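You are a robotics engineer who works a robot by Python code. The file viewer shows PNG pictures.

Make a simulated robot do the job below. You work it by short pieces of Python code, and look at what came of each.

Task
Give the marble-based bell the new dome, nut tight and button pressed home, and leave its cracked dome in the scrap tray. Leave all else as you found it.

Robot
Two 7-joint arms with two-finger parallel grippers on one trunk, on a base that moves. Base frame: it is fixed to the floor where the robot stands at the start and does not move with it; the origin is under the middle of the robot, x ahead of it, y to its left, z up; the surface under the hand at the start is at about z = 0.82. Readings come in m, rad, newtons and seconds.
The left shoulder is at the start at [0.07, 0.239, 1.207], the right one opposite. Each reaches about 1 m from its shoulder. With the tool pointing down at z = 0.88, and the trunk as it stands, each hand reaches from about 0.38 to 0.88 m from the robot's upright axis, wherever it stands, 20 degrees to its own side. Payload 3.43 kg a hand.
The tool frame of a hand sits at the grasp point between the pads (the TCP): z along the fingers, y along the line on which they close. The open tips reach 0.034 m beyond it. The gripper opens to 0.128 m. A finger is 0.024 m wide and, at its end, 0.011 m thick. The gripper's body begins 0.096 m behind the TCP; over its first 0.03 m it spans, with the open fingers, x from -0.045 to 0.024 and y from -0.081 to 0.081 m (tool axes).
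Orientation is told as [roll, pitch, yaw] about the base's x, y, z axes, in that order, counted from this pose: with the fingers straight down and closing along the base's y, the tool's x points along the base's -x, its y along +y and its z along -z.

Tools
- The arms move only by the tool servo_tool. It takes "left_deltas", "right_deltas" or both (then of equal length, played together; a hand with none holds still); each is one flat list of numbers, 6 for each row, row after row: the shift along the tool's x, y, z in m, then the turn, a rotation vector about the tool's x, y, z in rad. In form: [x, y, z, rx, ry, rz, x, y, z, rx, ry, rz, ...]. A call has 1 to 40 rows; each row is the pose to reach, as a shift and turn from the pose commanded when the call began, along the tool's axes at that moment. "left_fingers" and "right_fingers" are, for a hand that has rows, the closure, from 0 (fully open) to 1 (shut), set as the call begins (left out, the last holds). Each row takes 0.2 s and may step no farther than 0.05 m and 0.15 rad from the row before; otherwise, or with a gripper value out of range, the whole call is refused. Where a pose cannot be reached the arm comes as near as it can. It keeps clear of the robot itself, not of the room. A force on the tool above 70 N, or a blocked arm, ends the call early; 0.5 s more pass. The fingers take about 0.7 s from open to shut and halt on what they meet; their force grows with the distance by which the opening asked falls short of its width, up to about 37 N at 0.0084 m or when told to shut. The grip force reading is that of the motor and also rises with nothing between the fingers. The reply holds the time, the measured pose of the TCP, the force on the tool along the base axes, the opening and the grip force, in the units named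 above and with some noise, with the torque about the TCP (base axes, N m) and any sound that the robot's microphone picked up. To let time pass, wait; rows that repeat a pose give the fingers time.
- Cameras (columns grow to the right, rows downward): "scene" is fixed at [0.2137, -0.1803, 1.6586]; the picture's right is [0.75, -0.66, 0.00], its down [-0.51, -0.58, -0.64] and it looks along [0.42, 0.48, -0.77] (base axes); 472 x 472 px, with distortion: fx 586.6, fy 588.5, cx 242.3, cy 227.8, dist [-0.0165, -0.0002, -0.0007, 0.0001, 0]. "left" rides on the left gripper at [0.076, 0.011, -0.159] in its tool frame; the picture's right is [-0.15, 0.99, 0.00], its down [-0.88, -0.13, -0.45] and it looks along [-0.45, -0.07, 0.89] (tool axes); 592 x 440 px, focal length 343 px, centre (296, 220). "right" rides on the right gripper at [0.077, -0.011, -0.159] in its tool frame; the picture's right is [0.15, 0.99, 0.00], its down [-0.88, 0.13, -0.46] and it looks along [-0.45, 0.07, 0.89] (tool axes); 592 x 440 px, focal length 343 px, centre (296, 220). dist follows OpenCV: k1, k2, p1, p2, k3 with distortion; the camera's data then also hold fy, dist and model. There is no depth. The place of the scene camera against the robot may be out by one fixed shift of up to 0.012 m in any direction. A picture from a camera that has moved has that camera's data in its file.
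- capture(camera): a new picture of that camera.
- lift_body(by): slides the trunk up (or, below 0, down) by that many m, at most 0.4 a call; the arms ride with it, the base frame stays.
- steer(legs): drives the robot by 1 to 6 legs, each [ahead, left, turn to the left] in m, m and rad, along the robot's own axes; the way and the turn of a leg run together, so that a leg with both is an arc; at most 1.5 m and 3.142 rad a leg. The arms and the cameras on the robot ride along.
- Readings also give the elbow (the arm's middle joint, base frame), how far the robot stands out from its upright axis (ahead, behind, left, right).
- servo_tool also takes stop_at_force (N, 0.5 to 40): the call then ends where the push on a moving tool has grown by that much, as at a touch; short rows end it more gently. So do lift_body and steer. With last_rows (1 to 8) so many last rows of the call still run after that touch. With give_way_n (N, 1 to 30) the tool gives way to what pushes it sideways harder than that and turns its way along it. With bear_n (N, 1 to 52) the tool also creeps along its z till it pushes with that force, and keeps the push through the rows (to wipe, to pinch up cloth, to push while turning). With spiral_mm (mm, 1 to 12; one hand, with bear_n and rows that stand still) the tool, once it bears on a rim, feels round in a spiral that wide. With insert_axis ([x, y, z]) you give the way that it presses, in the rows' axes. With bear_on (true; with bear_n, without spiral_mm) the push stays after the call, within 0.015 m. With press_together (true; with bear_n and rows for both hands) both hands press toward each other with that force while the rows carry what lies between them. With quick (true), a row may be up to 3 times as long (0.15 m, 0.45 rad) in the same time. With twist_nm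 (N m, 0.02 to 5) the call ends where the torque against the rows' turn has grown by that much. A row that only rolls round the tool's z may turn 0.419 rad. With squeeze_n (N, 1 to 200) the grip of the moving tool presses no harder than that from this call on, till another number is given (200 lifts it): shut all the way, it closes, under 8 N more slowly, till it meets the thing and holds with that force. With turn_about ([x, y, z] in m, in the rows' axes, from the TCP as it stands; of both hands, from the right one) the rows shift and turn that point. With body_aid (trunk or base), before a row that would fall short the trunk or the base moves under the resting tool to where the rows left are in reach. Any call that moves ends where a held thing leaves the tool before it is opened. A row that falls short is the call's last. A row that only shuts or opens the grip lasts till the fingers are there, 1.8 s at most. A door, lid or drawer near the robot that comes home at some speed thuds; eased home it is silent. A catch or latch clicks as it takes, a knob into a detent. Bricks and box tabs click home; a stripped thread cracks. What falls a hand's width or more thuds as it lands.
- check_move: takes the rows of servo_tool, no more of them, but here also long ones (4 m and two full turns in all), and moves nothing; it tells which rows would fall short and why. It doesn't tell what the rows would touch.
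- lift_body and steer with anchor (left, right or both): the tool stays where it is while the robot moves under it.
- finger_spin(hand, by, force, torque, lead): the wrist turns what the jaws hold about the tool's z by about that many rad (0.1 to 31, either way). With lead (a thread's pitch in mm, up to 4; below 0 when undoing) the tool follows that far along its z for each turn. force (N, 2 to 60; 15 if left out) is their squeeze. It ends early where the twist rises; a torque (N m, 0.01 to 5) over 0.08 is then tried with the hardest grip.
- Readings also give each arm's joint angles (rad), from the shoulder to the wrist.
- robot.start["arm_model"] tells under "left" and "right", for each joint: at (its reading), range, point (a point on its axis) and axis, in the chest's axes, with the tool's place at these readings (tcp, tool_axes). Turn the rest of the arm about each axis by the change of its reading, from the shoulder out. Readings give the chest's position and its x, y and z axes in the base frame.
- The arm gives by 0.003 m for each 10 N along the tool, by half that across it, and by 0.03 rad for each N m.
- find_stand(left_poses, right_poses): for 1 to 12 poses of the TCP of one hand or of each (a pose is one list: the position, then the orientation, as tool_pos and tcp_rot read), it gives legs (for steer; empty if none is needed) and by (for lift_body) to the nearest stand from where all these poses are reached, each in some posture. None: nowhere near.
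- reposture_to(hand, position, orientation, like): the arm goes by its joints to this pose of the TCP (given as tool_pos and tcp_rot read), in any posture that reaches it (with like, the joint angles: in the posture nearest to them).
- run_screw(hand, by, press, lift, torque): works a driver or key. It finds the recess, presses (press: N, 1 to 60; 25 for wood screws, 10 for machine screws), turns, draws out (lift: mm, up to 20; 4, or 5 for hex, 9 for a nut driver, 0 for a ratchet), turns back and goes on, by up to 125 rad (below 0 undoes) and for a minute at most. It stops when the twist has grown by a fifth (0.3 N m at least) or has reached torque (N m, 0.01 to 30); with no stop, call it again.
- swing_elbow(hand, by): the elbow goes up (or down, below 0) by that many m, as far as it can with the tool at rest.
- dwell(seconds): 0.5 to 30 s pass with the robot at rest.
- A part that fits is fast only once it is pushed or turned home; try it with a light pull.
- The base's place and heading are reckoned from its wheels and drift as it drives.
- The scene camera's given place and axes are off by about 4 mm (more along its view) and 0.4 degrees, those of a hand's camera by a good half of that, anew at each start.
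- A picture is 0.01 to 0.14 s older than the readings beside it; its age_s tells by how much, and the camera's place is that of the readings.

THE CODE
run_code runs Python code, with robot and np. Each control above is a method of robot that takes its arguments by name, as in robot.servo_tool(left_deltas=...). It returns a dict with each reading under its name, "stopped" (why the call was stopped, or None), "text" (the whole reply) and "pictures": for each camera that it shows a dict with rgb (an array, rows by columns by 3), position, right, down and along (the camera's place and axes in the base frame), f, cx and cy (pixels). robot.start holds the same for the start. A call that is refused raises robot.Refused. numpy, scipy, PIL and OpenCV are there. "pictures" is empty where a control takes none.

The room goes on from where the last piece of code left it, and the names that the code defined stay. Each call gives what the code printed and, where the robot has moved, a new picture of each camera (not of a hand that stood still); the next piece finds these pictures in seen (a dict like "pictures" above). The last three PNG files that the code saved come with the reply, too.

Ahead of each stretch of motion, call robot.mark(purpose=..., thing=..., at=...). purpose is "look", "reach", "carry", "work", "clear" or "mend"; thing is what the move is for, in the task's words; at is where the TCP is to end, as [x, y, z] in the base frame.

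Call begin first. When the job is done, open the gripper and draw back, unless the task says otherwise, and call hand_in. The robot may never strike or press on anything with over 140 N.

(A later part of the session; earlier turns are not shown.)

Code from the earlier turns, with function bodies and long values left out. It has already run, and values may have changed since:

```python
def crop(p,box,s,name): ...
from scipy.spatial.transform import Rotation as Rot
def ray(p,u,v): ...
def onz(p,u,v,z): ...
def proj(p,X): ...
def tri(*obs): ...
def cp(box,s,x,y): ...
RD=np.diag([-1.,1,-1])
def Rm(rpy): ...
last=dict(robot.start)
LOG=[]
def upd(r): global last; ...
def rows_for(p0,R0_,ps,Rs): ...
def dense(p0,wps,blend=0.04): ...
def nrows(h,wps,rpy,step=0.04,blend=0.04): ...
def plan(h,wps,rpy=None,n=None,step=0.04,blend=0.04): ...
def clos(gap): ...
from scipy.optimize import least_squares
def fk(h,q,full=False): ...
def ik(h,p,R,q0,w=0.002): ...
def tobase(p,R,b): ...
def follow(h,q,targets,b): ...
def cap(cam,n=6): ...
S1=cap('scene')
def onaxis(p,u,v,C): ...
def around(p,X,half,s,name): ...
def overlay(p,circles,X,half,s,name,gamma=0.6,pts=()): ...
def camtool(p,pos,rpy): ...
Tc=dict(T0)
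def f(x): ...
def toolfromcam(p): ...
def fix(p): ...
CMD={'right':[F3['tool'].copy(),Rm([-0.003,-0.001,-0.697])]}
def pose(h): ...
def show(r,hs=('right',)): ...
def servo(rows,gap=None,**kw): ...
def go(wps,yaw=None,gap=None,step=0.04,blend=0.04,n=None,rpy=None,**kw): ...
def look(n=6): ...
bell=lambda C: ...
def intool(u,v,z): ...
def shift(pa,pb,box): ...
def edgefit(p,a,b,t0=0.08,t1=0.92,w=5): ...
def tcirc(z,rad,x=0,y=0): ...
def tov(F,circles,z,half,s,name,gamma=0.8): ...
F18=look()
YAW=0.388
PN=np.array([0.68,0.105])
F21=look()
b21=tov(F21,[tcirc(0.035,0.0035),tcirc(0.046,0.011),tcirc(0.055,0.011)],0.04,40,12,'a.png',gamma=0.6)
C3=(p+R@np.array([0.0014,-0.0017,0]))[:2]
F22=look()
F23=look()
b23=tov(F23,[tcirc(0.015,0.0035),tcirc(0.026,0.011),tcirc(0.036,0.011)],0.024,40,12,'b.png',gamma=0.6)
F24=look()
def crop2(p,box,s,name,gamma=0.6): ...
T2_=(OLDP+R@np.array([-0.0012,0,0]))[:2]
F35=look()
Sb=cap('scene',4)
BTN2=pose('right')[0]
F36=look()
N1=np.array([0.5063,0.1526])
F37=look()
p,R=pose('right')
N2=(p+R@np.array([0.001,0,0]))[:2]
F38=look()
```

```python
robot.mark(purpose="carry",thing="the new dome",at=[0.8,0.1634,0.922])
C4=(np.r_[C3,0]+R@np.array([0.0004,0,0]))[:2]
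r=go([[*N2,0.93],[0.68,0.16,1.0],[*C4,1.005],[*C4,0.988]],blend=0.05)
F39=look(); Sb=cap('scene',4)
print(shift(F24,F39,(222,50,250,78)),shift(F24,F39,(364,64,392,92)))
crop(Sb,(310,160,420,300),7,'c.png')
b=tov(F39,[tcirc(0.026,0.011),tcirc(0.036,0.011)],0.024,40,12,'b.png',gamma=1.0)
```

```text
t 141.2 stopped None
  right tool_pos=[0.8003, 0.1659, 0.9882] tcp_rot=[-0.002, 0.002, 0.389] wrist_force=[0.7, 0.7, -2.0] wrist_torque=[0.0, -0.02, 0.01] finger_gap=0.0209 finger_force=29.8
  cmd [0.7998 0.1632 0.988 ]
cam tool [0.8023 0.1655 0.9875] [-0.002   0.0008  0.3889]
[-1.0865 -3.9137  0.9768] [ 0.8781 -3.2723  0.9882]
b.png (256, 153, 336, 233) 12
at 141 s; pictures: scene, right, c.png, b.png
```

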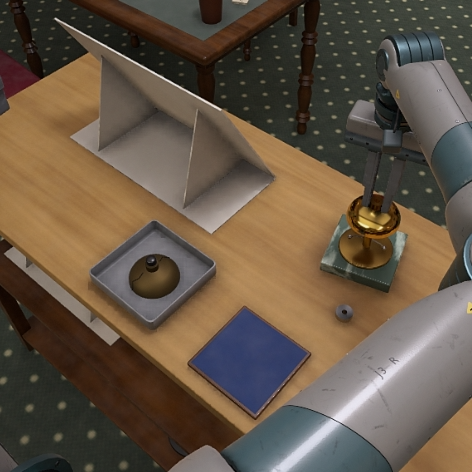

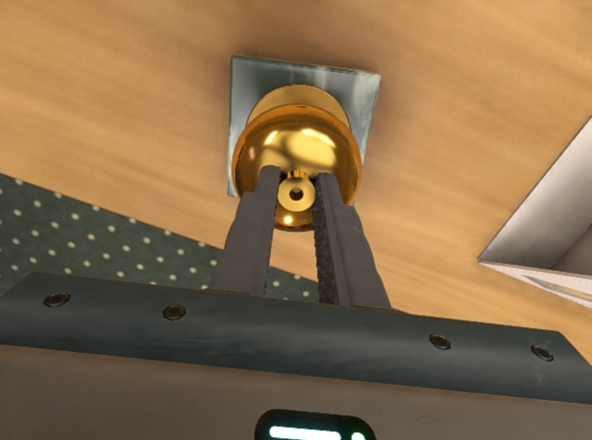

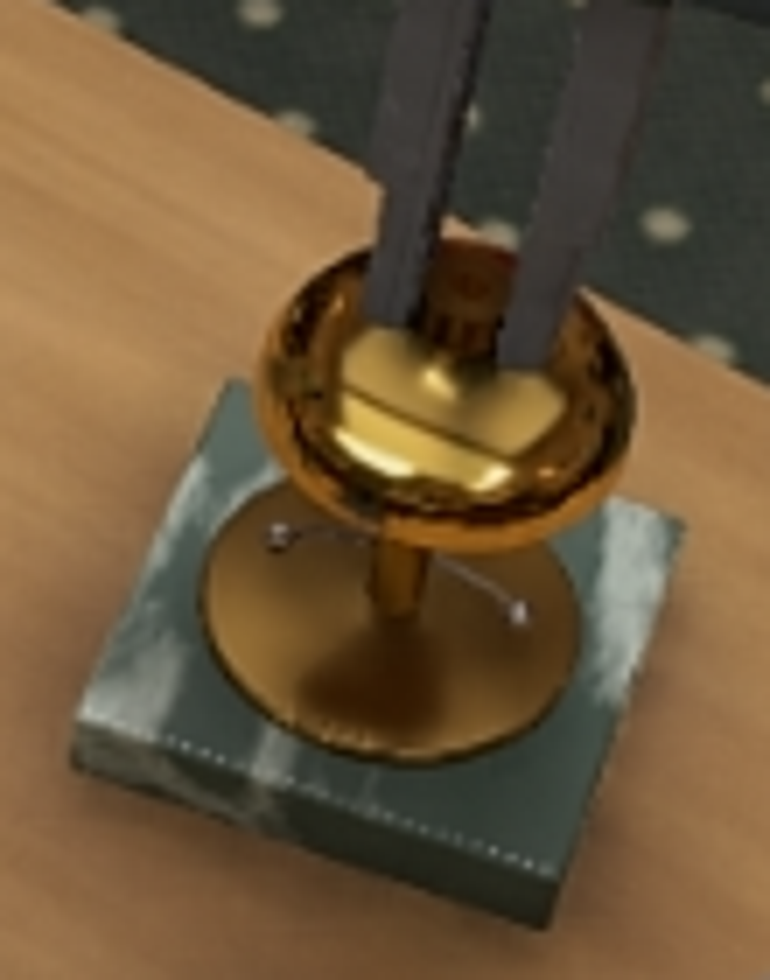

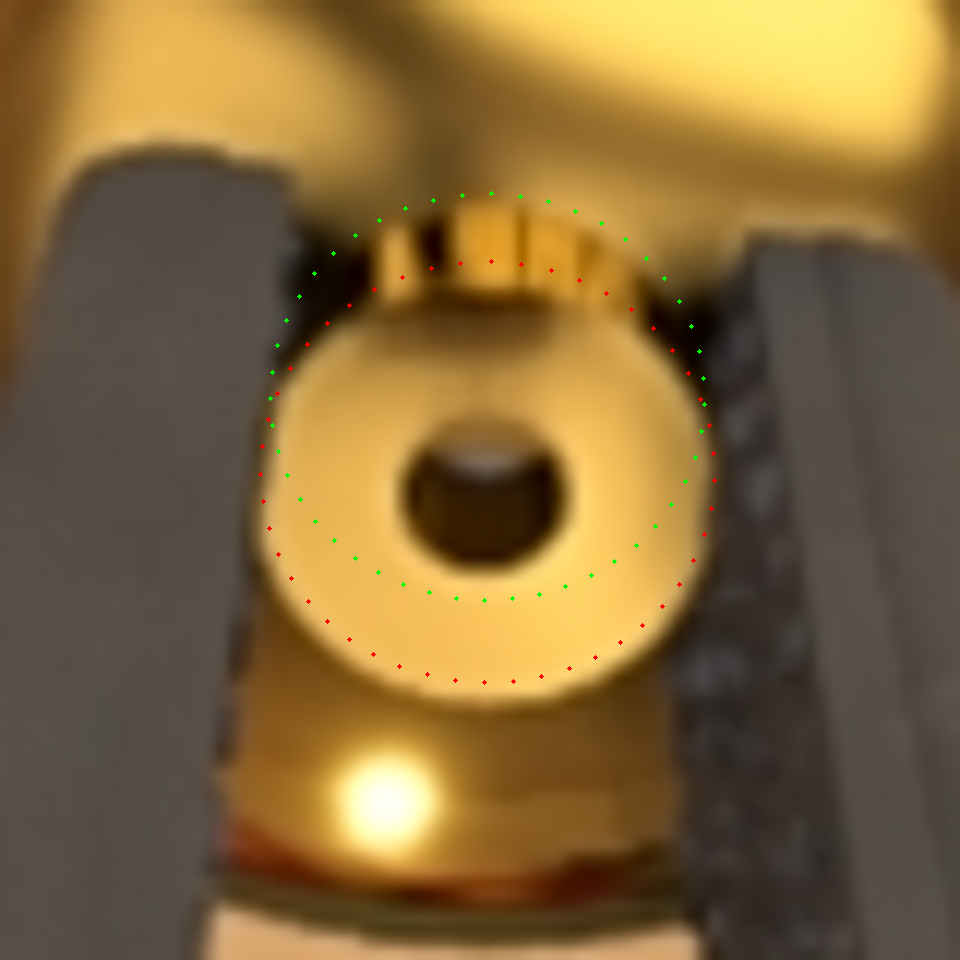

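```python
def marble(F,x0=None,verbose=False):
    Rw=F['R']; T=dict(Tc); T['rgb']=F['rgb']
    # camera in world axes, origin at TCP
    W=dict(T); W['position']=Rw@Tc['position']
    for k in ('right','down','along'): W[k]=Rw@Tc[k]
    x=np.r_[np.array([0.8012,0.165,0.84])-F['tool'],0.415]; h=0.0612
    for it,w in enumerate((6,3,3)):
        c,s=np.cos(x[3]),np.sin(x[3]); ax=[np.array([c,s,0]),np.array([-s,c,0])]
        data=[]
        for nvec,tvec,t0,t1 in [(-ax[0],ax[1],-0.85,0.85),(ax[1],ax[0],-0.85,0.0),(-ax[1],ax[0],-0.85,0.0)]:
            a=proj(W,x[:3]+h*nvec+h*t0*tvec)[0]; b=proj(W,x[:3]+h*nvec+h*t1*tvec)[0]
            data.append([ray(W,*uv) for uv in edgefit(W,a,b,0,1,w)])
        def f(x):
            c,s=np.cos(x[3]),np.sin(x[3]); ns=[-np.array([c,s,0]),np.array([-s,c,0]),-np.array([-s,c,0])]; out=[]
            for nvec,rs in zip(ns,data):
                for o,d in rs: out.append(((o+d*(x[2]-o[2])/d[2]-x[:3])@nvec-h)*1000)
            return np.array(out)
        s_=least_squares(f,x,loss='soft_l1',f_scale=0.3,x_scale=[.001,.001,.001,.01]); x=s_.x
    top=x[:3]+[0,0,0.068]
    return Rw.T@top*1000,round(x[3],4),round(float(np.median(np.abs(s_.fun))),3)
for nm,F in (('21',F21),('22',F22),('23',F23),('24',F24),('18',F18),('39',F39)): print(nm,*marble(F),F['tool'][2])
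print('post seen 21',intool(*cp(b21,12,447,485),0.036)*1000,'22',intool(*cp(b23,12,507,582),0.014)*1000,'23',intool(*cp(b23,12,493,576),0.014)*1000)
print('old hole',intool(*cp(b23,12,486,486),0.0246)*1000,'new hole',intool(*cp(b23,12,485,495),0.0243)*1000)
```

```text
21 [ 1.4163 -1.533  33.5211] 0.4224 0.179 0.9443939468417677
22 [-0.2582  1.4701 10.9988] 0.4189 0.15 0.9216484756508855
23 [-0.2439  0.968  11.4393] 0.4202 0.157 0.9215968455182035
24 [-1.2157  2.0827 79.3643] 0.4223 0.195 0.9899276214190277
18 [ 0.0303  0.2157 34.4084] 0.4231 0.165 0.9449691024838912
39 [ 1.5994  1.4392 77.1084] 0.4231 0.226 0.9875155461184176
post seen 21 [ 1.6713 -2.3137 36.    ] 22 [-0.0746  0.9087 14.    ] 23 [ 0.1292  0.2284 14.    ]
old hole [ 0.131  -0.0973 24.6   ] new hole [-0.2155 -0.0949 24.3   ]
at 141 s; pictures: none, as the robot has not moved
```

```python
p,R=pose('right'); C5=(p+R@np.array([0.0017,0.0003,0]))[:2]; print(C5)
r=go([[*C5,0.975],[*C5,0.952]],step=0.012,blend=0.005,stop_at_force=4)
F40=look(); print(*marble(F40))
b=tov(F40,[tcirc(0.026,0.011),tcirc(0.036,0.011)],0.024,40,12,'b.png',gamma=1.0)
```

```text
[0.7981 0.1629]
t 143.2 stopped None
  right tool_pos=[0.7985, 0.1648, 0.9531] tcp_rot=[-0.002, 0.002, 0.389] wrist_force=[0.3, -0.5, -1.6] wrist_torque=[-0.01, -0.02, -0.01] finger_gap=0.0209 finger_force=29.6
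  cmd [0.7981 0.1629 0.952 ]
cam tool [0.799  0.1656 0.9528] [-0.002   0.0027  0.3877]
[-1.9231  1.3623 41.8971] 0.4216 0.166
b.png (256, 153, 336, 233) 12
at 143 s; pictures: scene, right, b.png
```

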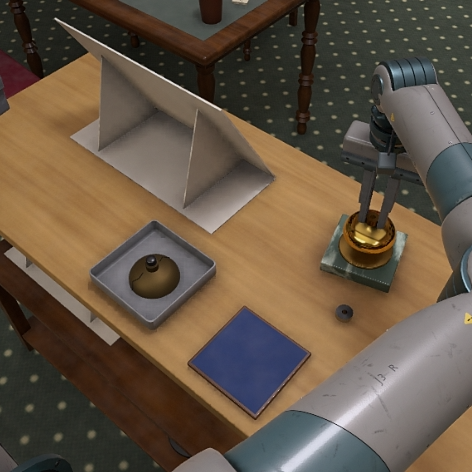

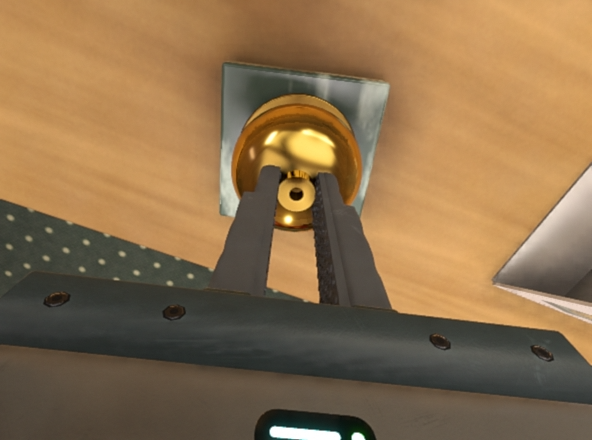

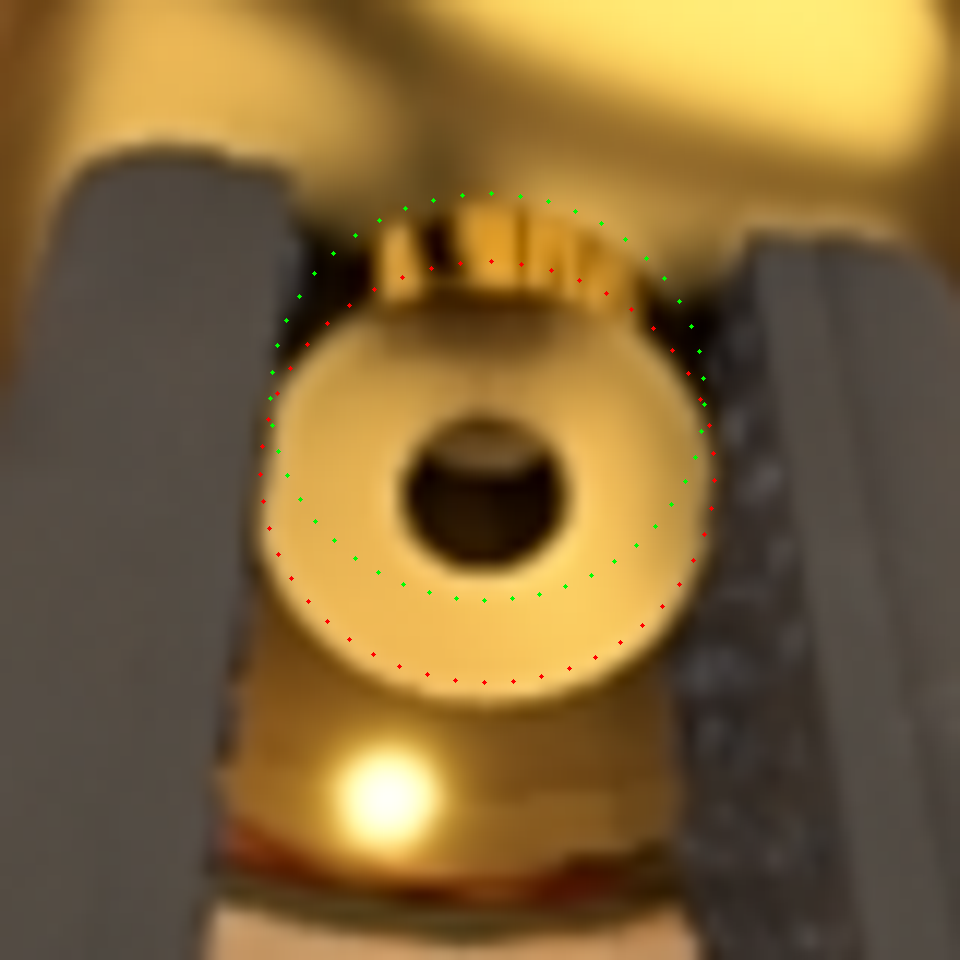

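```python
p,R=pose('right'); C6=(p+R@np.array([-0.0007,0.0003,0]))[:2]; print(C6)
r=go([[*C6,0.949],[*C6,0.919]],step=0.005,blend=0.002,stop_at_force=5)
F41=look(); print(*marble(F41))
b=tov(F41,[tcirc(0.015,0.0035),tcirc(0.026,0.011),tcirc(0.036,0.011)],0.024,40,12,'b.png',gamma=1.0)
Sb=cap('scene',4); crop(Sb,(310,190,420,300),8,'c.png')
```

```text
[0.7986 0.1634]
t 144.7 stopped stopped in row 5 (right hand): the force on the tool changed by as much as was asked; the commanded pose now lies on the row's line, as far along as the tool got
  right tool_pos=[0.7988, 0.1654, 0.9452] tcp_rot=[-0.004, 0.001, 0.389] wrist_force=[1.6, 0.4, -0.2] wrist_torque=[0.03, -0.04, 0.02] finger_gap=0.0209 finger_force=29.5
   stopped in row 5 (right hand) the force on the tool changed by as much as was asked; the commanded pose now lies on the row's line, as far along as the tool got
  (cmd z resynced)
  cmd [0.7986 0.1634 0.9452]
cam tool [0.7994 0.1648 0.9451] [-0.0037 -0.0007  0.3889]
[-1.5565  0.4476 35.0132] 0.4179 0.179
b.png (256, 153, 336, 233) 12
at 145 s; pictures: scene, right, b.png, c.png
```

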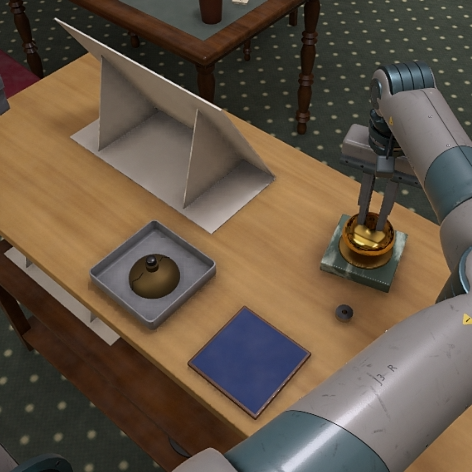

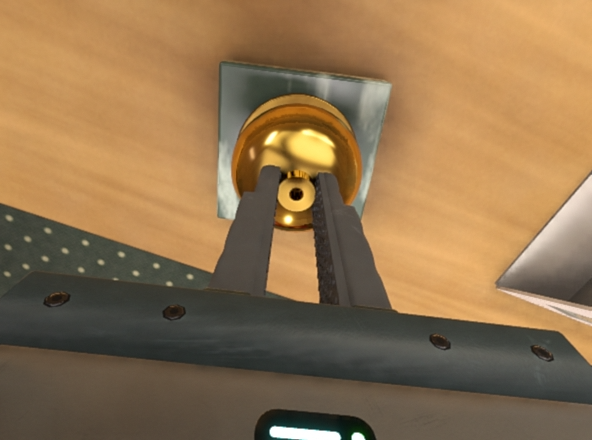

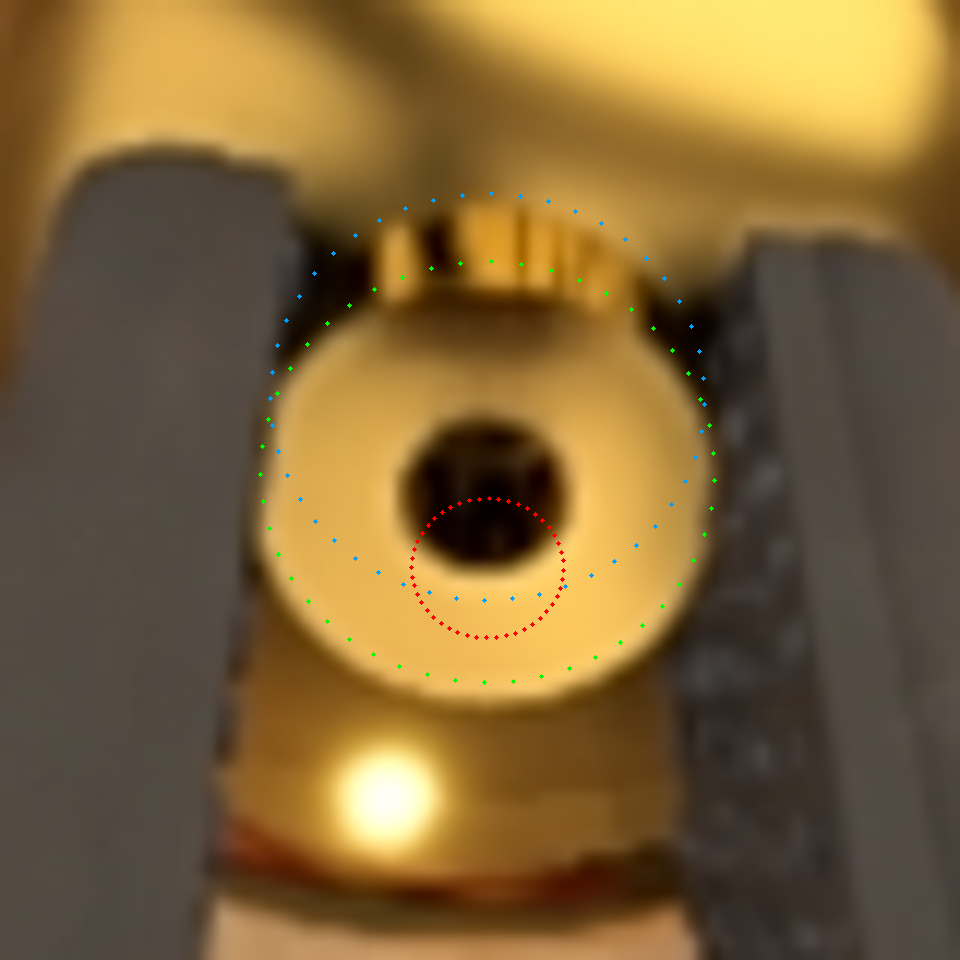

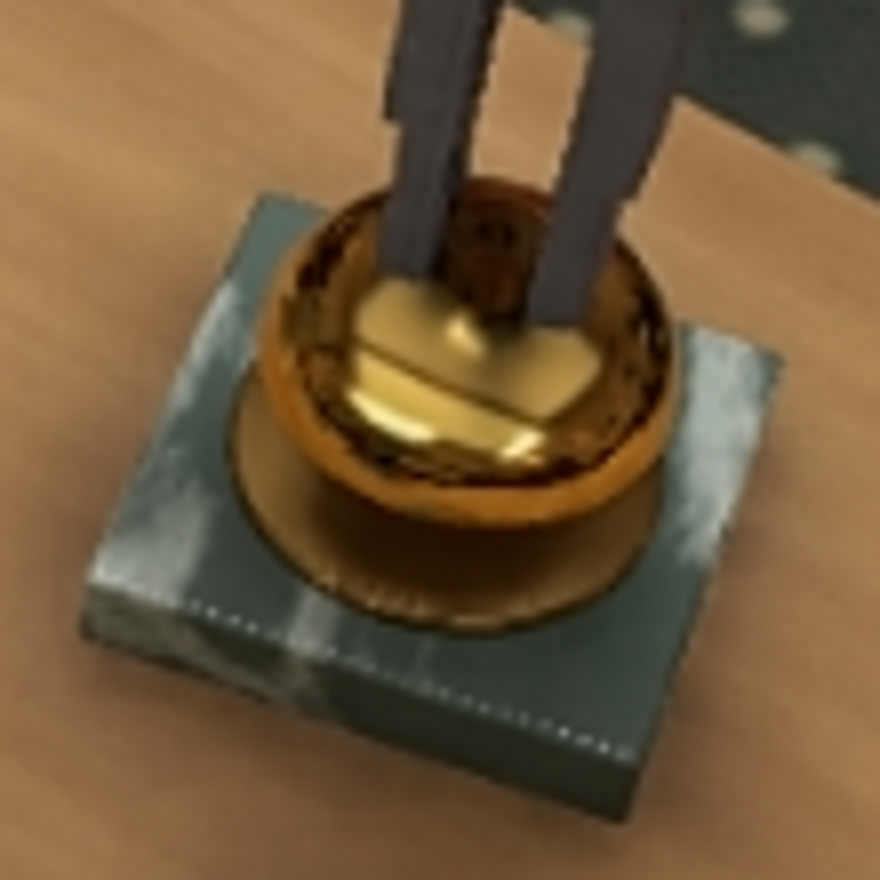

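```python
robot.mark(purpose="work",thing="the new dome",at=[0.8,0.1636,0.921])
xs=[-0.0004,-0.0008,-0.0011,-0.0014]
r=servo(np.concatenate([[x,x*0.15,0,0,0,0] for x in xs]),bear_n=3)
F42=look(); print(*marble(F42))
b=tov(F42,[tcirc(0.015,0.0035),tcirc(0.026,0.011),tcirc(0.036,0.011)],0.024,40,12,'b.png',gamma=1.0)
Sb=cap('scene',4); crop(Sb,(310,190,420,300),8,'c.png')
```

```text
t 145.7 stopped None
  right tool_pos=[0.8002, 0.1667, 0.945] tcp_rot=[-0.004, 0.001, 0.389] wrist_force=[1.4, -0.2, 0.5] wrist_torque=[0.02, -0.06, 0.0] finger_gap=0.0209 finger_force=29.6
  (cmd z resynced)
  cmd [0.8    0.1638 0.945 ]
cam tool [0.8004 0.1651 0.9434] [-0.0034  0.0002  0.3889]
[-0.5798  0.1795 33.9466] 0.4198 0.186
b.png (256, 153, 336, 233) 12
at 146 s; pictures: scene, b.png, c.png
```

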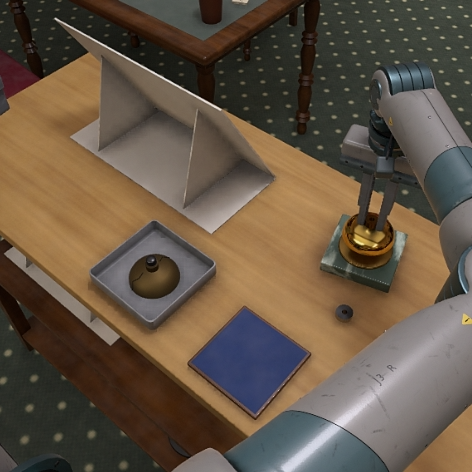

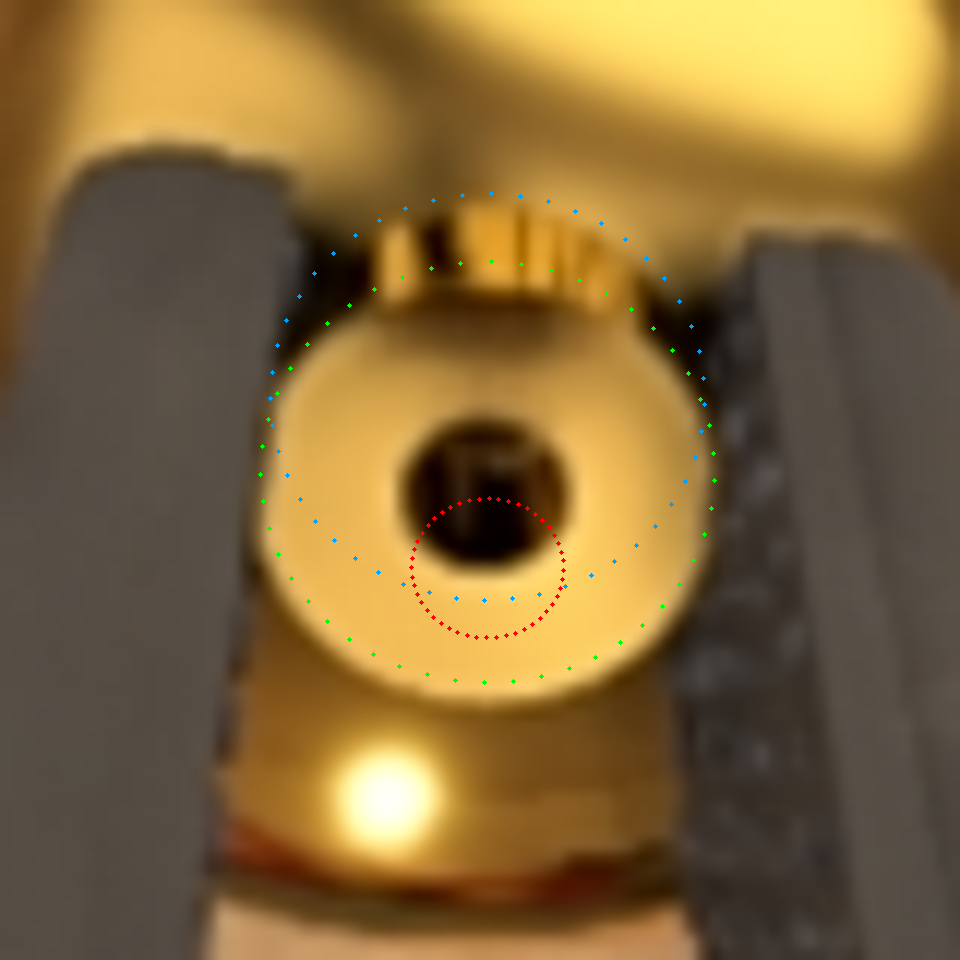

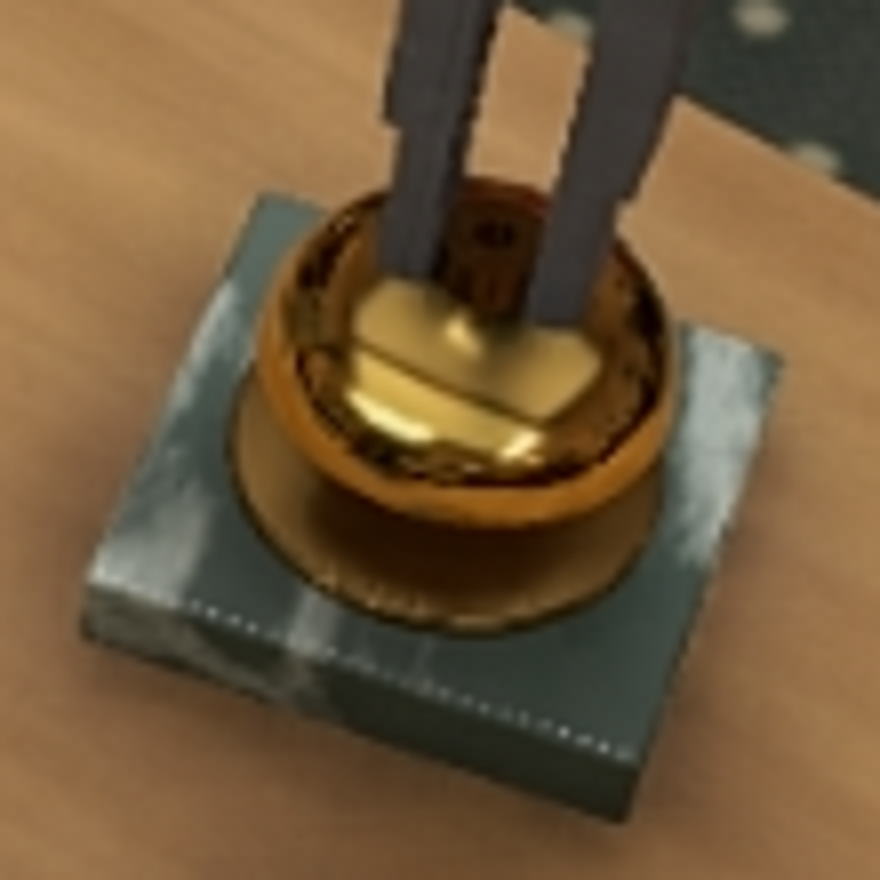

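```python
r=servo([0]*12,bear_n=8,spiral_mm=3)
print(r['text'][-500:])
F43=look(); print(*marble(F43))
b=tov(F43,[tcirc(0.015,0.0035),tcirc(0.026,0.011),tcirc(0.036,0.011)],0.024,40,12,'b.png',gamma=1.0)
Sb=cap('scene',4); crop(Sb,(310,190,420,300),8,'c.png')
print('bell moved?',shift(S1,Sb,(318,255,345,280)),shift(S1,Sb,(375,272,398,296)))
```

```text
t 153.2 stopped stopped in row 2 (right hand): it sank and bears again, or is held from two sides; the commanded pose is now the measured one
  right tool_pos=[0.8005, 0.1664, 0.9222] tcp_rot=[-0.007, 0.019, 0.388] wrist_force=[-3.8, -3.7, 1.2] wrist_torque=[-0.09, 0.03, 0.03] finger_gap=0.0209 finger_force=28.9
   left_mean force [-0.08, -0.1, 0.1]
   right_mean force [1.18, 0.5, 4.63]
   the right tool went since the first touch [0.0011, 0.001, 0.0]
   stopped in row 2 (right hand) it sank and bears again, or is held from two sides; the commanded pose is now the measured one
  (cmd z resynced)
  cmd [0.8    0.1638 0.9222]
low a turn about the tool's z of: [5.585, -0.349]
the right tool went since the first touch: [0.0011, 0.001, 0.0]
trunk travel left (down, up): [-0.69, 0.25]
robot x, y, heading: [0.0318, 0.1295, 0.296]
stands out: [0.808, 0.299, 0.669, 0.462]
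chest position: [0.0342, 0.1349, 1.2092]
chest axes: [[0.9565, 0.2918, -0.0041], [-0.2918, 0.9565, -0.0008], [0.0037, 0.002, 1.0]]
stopped in row 2 (right hand): it sank and bears again, or is held from two sides; the commanded pose is now the measured one
cam tool [0.8025 0.1661 0.9212] [-0.0071  0.0145  0.3894]
[ 0.3415  0.5483 11.0081] 0.4219 0.143
b.png (256, 153, 336, 233) 12
bell moved? [-0.0825  0.0432  0.9652] [-0.0241  0.0243  0.9298]
at 153 s; pictures: scene, right, b.png, c.png
```

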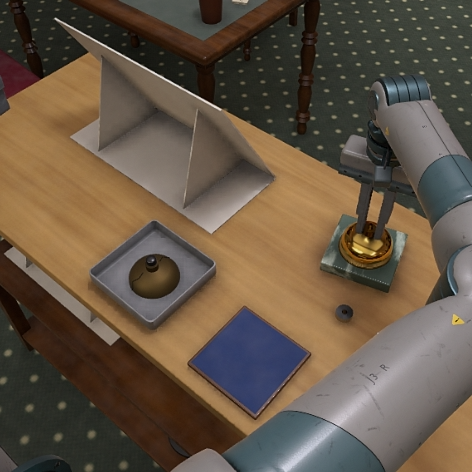

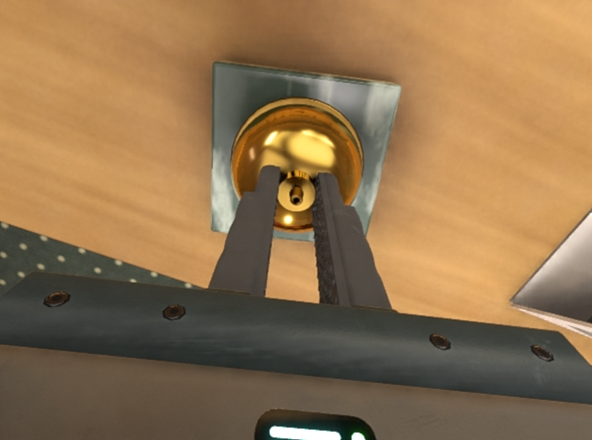

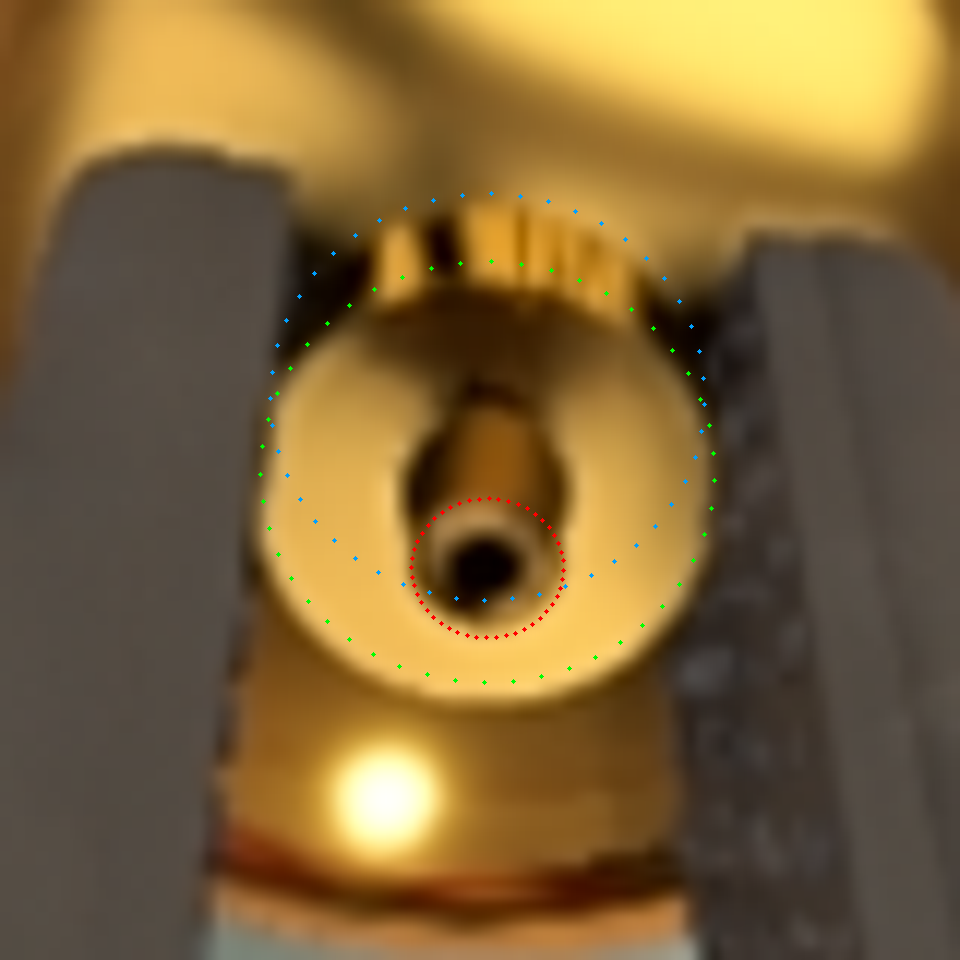

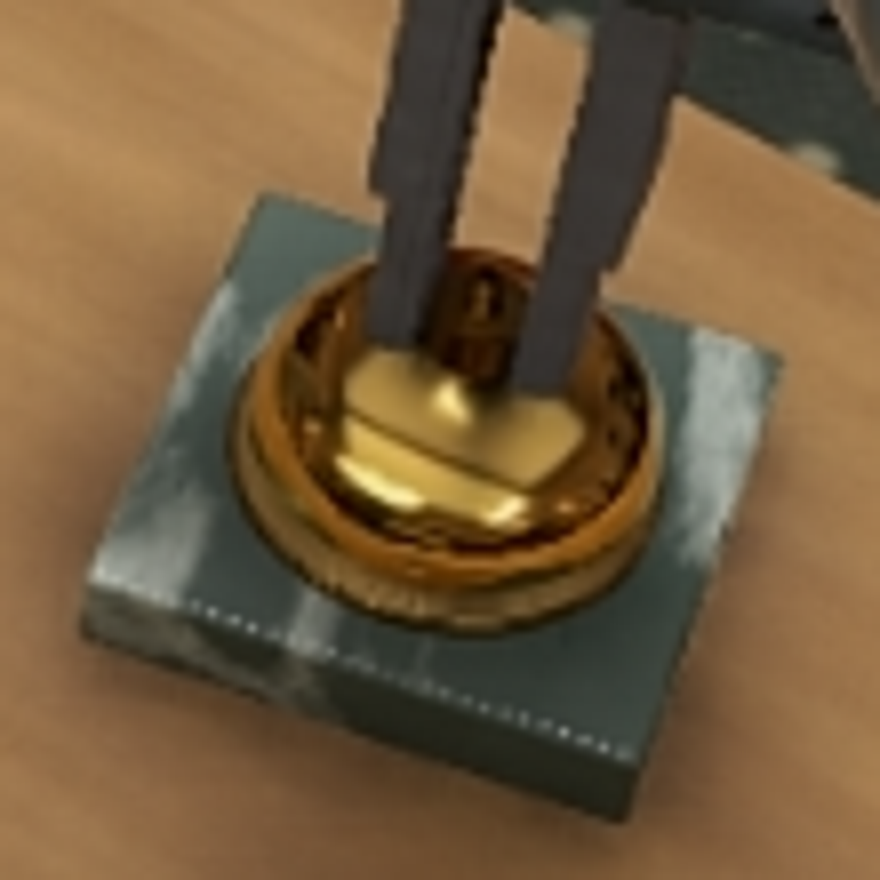

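```python
def resync(F):
    p=(np.array(last['right_tool_pos'])+F['tool'])/2-[0.0003,0.0008,-0.0006]
    e=(np.array(last['right_tcp_rot'])+Rot.from_matrix(F['R']@RD).as_euler('xyz'))/2
    CMD['right']=[p,Rm(e)]; print('resync',p,e)
robot.mark(purpose="clear",thing="the new dome",at=[0.8,0.165,0.95])
r=servo([0,0,0,0,0,0],gap=0.04)
F44=look(); print(*marble(F44)); resync(F44)
b=tov(F44,[tcirc(0.015,0.0035),tcirc(0.026,0.011),tcirc(0.036,0.011)],0.024,40,12,'b.png',gamma=1.0)
robot.mark(purpose="reach",thing="the bell's nut",at=[0.68,0.105,0.8575])
p,R=pose('right')
r=go([[*p[:2],0.968],[*PN,0.955],[*PN,0.876]],yaw=YAW,blend=0.04)
F45=look()
b45=tov(F45,[tcirc(0.0435,0.0148),tcirc(0.0435,0.004)],0.04,40,12,'a.png',gamma=1.0)
Sb=cap('scene',4); crop(Sb,(310,190,420,300),8,'c.png')
```

```text
t 154.2 stopped None
  right tool_pos=[0.8006, 0.1652, 0.922] tcp_rot=[-0.009, 0.019, 0.389] wrist_force=[0.1, 0.4, 0.2] wrist_torque=[0.01, -0.03, 0.01] finger_gap=0.04 finger_force=0.0
   left_mean force [-0.02, -0.05, -0.07]
   right_mean force [0.15, -0.08, -0.5]
  cmd [0.8    0.1638 0.9222]
cam tool [0.7997 0.1668 0.9208] [-0.0088  0.0215  0.3888]
[-0.144   0.3991 11.1708] 0.422 0.135
resync [0.7999 0.1652 0.922 ] [-0.0089  0.0203  0.3889]
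b.png (256, 153, 336, 233) 12
t 156.4 stopped None
  right tool_pos=[0.6826, 0.1071, 0.8735] tcp_rot=[0.006, -0.009, 0.387] wrist_force=[-0.6, -0.8, -0.3] wrist_torque=[0.03, -0.02, 0.04] finger_gap=0.04 finger_force=0.0
  cmd [0.68  0.105 0.876]
cam tool [0.6834 0.1065 0.8744] [ 0.0045 -0.0089  0.3898]
a.png (256, 143, 336, 223) 12
at 156 s; pictures: scene, right, b.png, a.png, c.png
```

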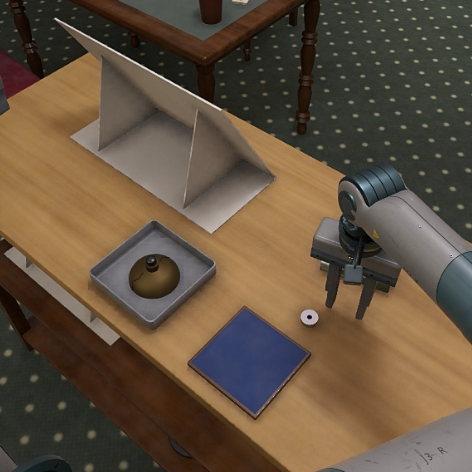

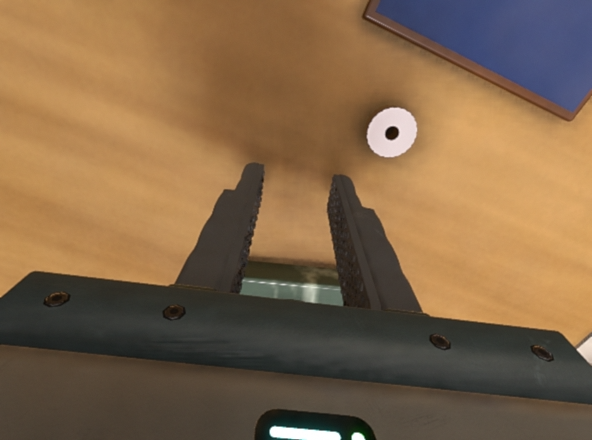

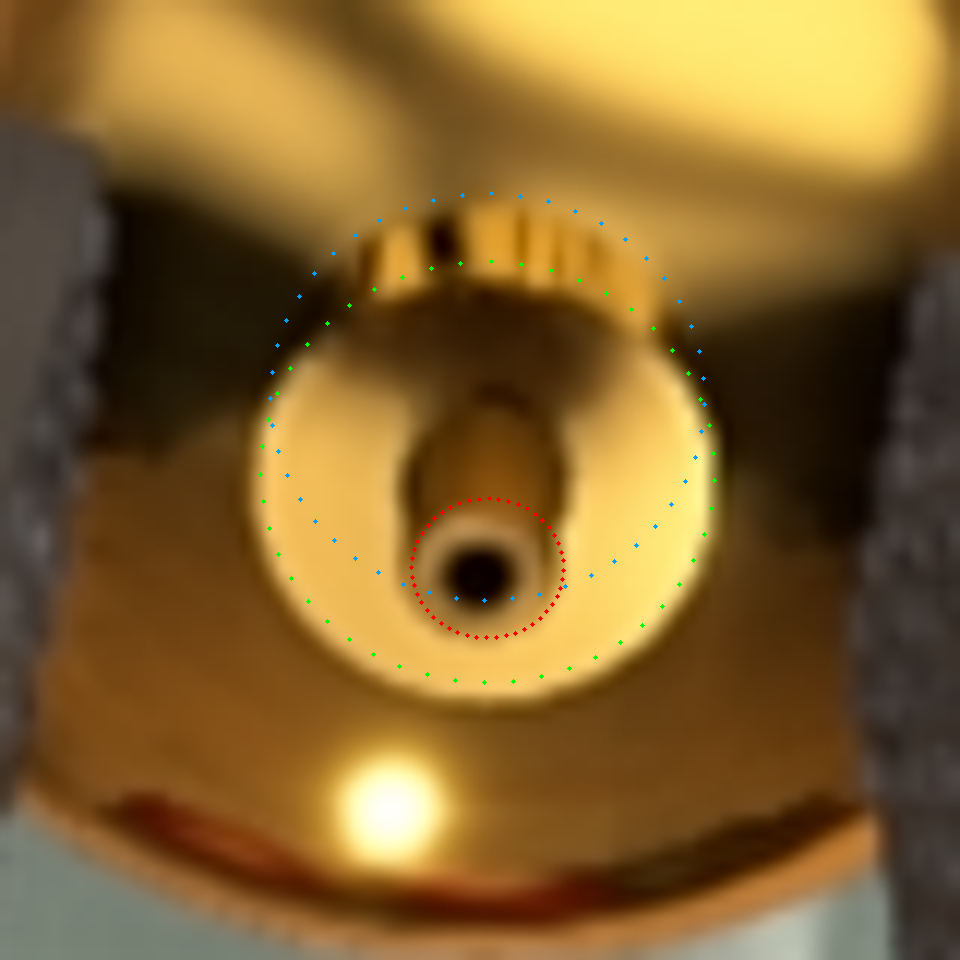

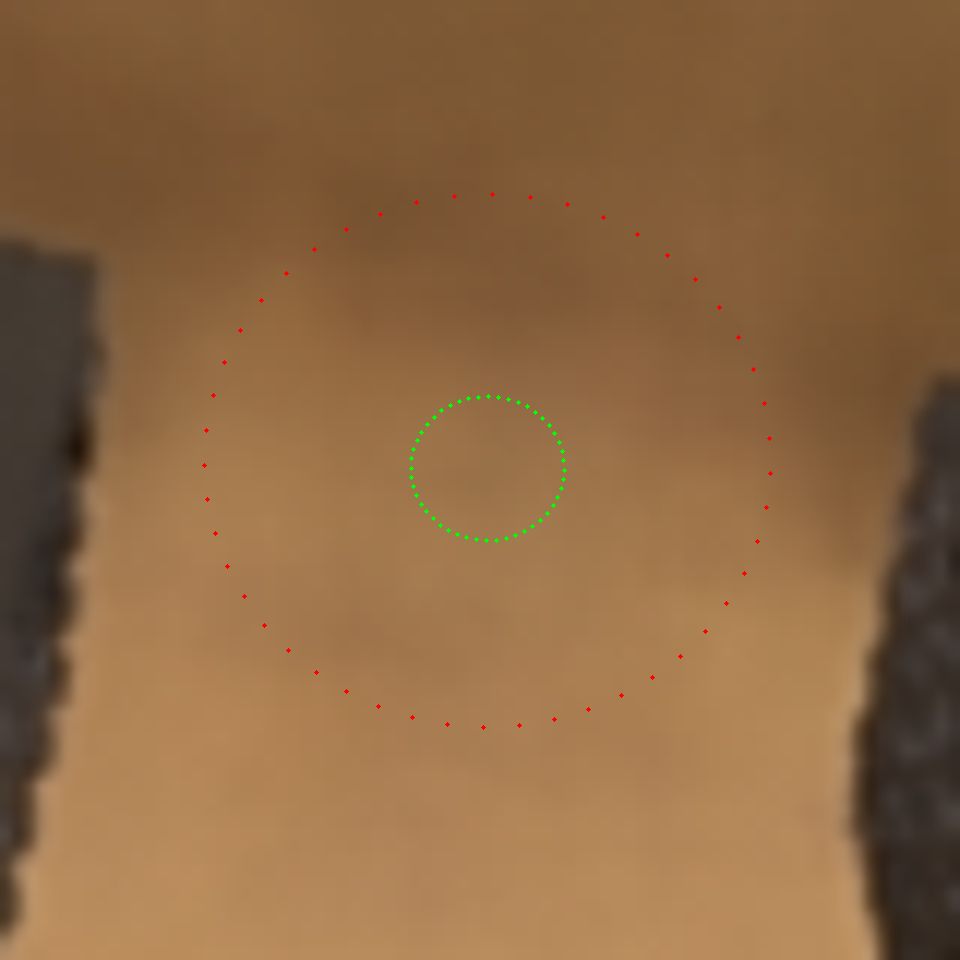

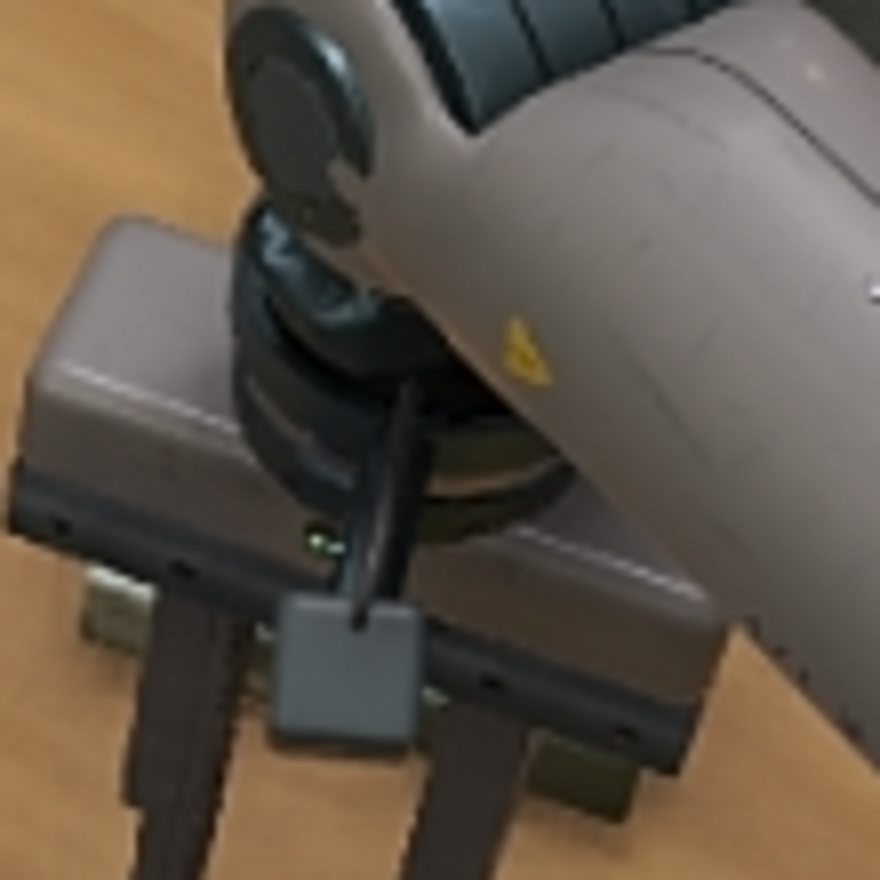

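```python
print(LOG[-1]['text']); print(LOG[-2]['text'][-300:])
F46=look(); print('still?',shift(F45,F46,(360,100,425,165)))
X=onz(F46,392,132.5,0.832); print(X)
b46=overlay(F46,[(X,0.0148),(X-[0,0,0.012],0.0148)],X,40,12,'a.png',gamma=1.0)
Sb=cap('scene',4); crop(Sb,(60,180,440,440),3,'c.png')
print('pad',shift(S1,Sb,(182,352,205,378)),'tray',shift(S1,Sb,(84,258,110,290)),'stand',shift(S1,Sb,(62,120,100,155)))
```

```text
t: 156.4
left_tool_pos: [0.4114, 0.7455, 1.079]
left_tcp_rot: [-0.002, 0.001, 0.297]
left_wrist_force: [0.2, -0.1, 0.1]
left_wrist_torque: [0.02, 0.01, 0.01]
left_finger_gap: 0.1278
left_finger_force: 0.2
left_joint angles: [-0.567, 2.183, 0.405, 1.782, 2.039, -1.244, 0.428]
left_elbow: [0.0859, 0.758, 1.4087]
right_tool_pos: [0.6826, 0.1071, 0.8735]
right_tcp_rot: [0.006, -0.009, 0.387]
right_wrist_force: [-0.6, -0.8, -0.3]
right_wrist_torque: [0.03, -0.02, 0.04]
right_finger_gap: 0.04
right_finger_force: 0.0
right_joint angles: [1.365, 0.695, -1.529, 1.73, -1.751, 1.496, -2.196]
right_elbow: [0.5666, -0.2131, 1.1418]
right joints allow a turn about the tool's z of: [5.411, -0.698]
trunk travel left (down, up): [-0.69, 0.25]
robot x, y, heading: [0.0317, 0.1295, 0.296]
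stands out: [0.669, 0.299, 0.669, 0.561]
chest position: [0.0331, 0.1332, 1.2091]
chest axes: [[0.9566, 0.2915, -0.0038], [-0.2915, 0.9566, -0.0007], [0.0034, 0.0017, 1.0]]
 about the tool's z of: [5.585, -0.349]
trunk travel left (down, up): [-0.69, 0.25]
robot x, y, heading: [0.0317, 0.1295, 0.296]
stands out: [0.808, 0.299, 0.67, 0.461]
chest position: [0.0342, 0.1353, 1.2094]
chest axes: [[0.9565, 0.2917, -0.0043], [-0.2917, 0.9565, -0.0011], [0.0038, 0.0023, 1.0]]
cam tool [0.6834 0.1065 0.8744] [ 0.0045 -0.0089  0.3898]
still? [-0.0067 -0.0027  0.9999]
[0.6285 0.1392 0.832 ]
a.png (351, 92, 431, 172) 12
pad [-0.099  -0.1019  0.9882] tray [-0.0109 -0.0154  0.9977] stand [-0.0006  0.0117  0.9971]
at 156 s; pictures: a.png, c.png
```

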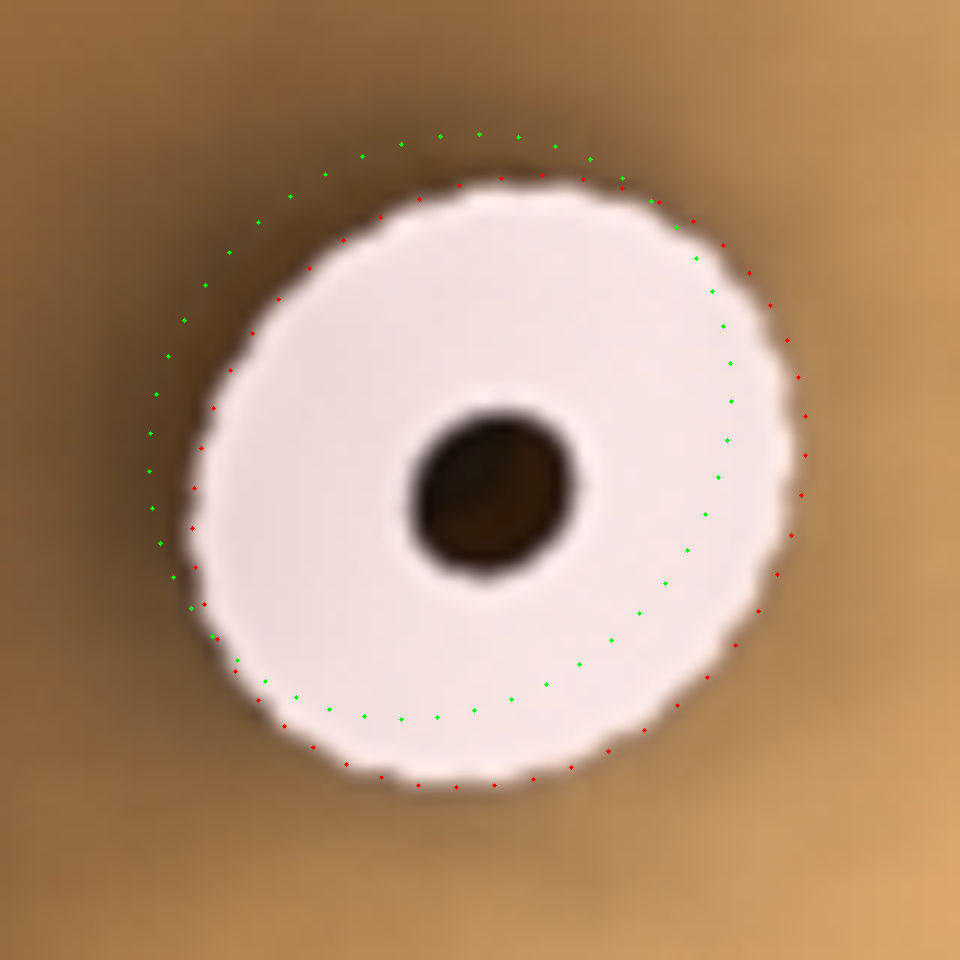

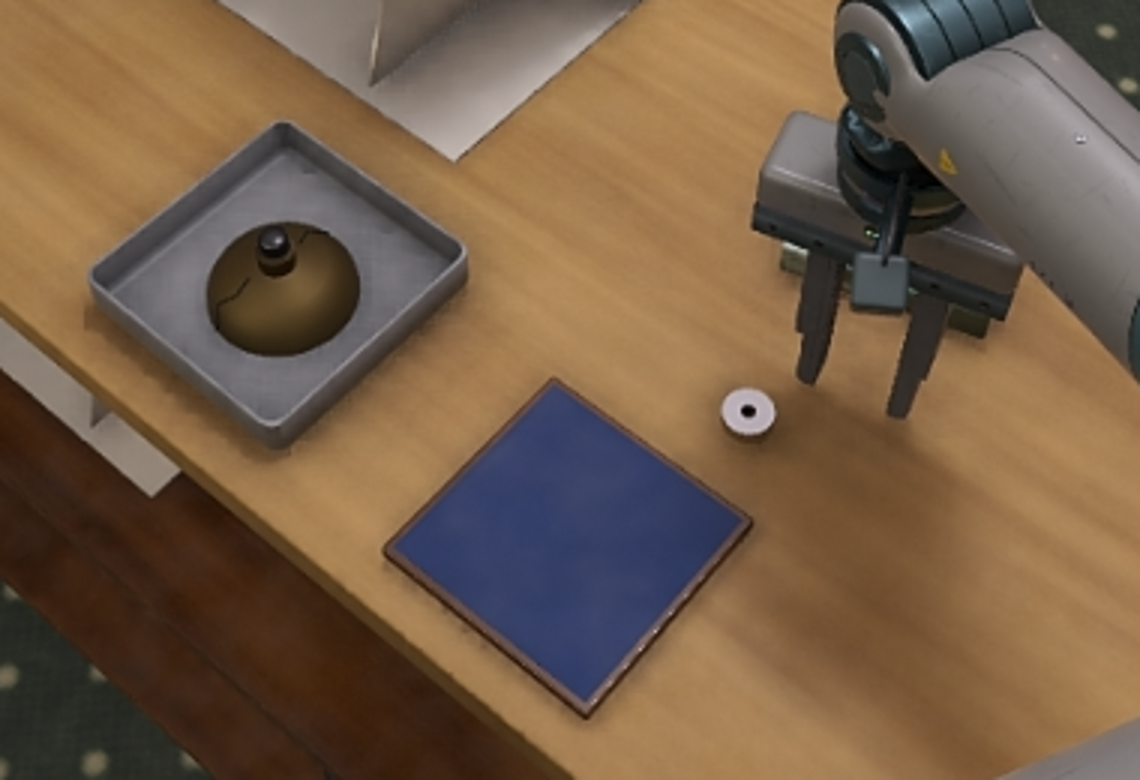

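```python
CMD['right']=[np.array([0.682,0.106,0.875]),Rm([0.0035,-0.0065,0.388])]
PN2=np.array([0.6282,0.1383])
robot.mark(purpose="reach",thing="the bell's nut",at=[0.628,0.139,0.8575])
r=go([[0.655,0.122,0.884],[*PN2,0.875]],yaw=YAW,step=0.025,blend=0.03)
F47=look()
b47=tov(F47,[tcirc(0.0425,0.0148),tcirc(0.0425,0.004)],0.04,40,12,'a.png',gamma=1.0)
```

```text
t 157.8 stopped None
  right tool_pos=[0.6278, 0.1393, 0.8736] tcp_rot=[-0.002, -0.003, 0.387] wrist_force=[0.6, -0.8, 0.7] wrist_torque=[-0.01, 0.0, 0.01] finger_gap=0.04 finger_force=0.1
  cmd [0.6282 0.1383 0.875 ]
cam tool [0.6293 0.1398 0.8726] [-0.0013 -0.0028  0.3879]
a.png (256, 143, 336, 223) 12
at 158 s; pictures: scene, right, a.png
```

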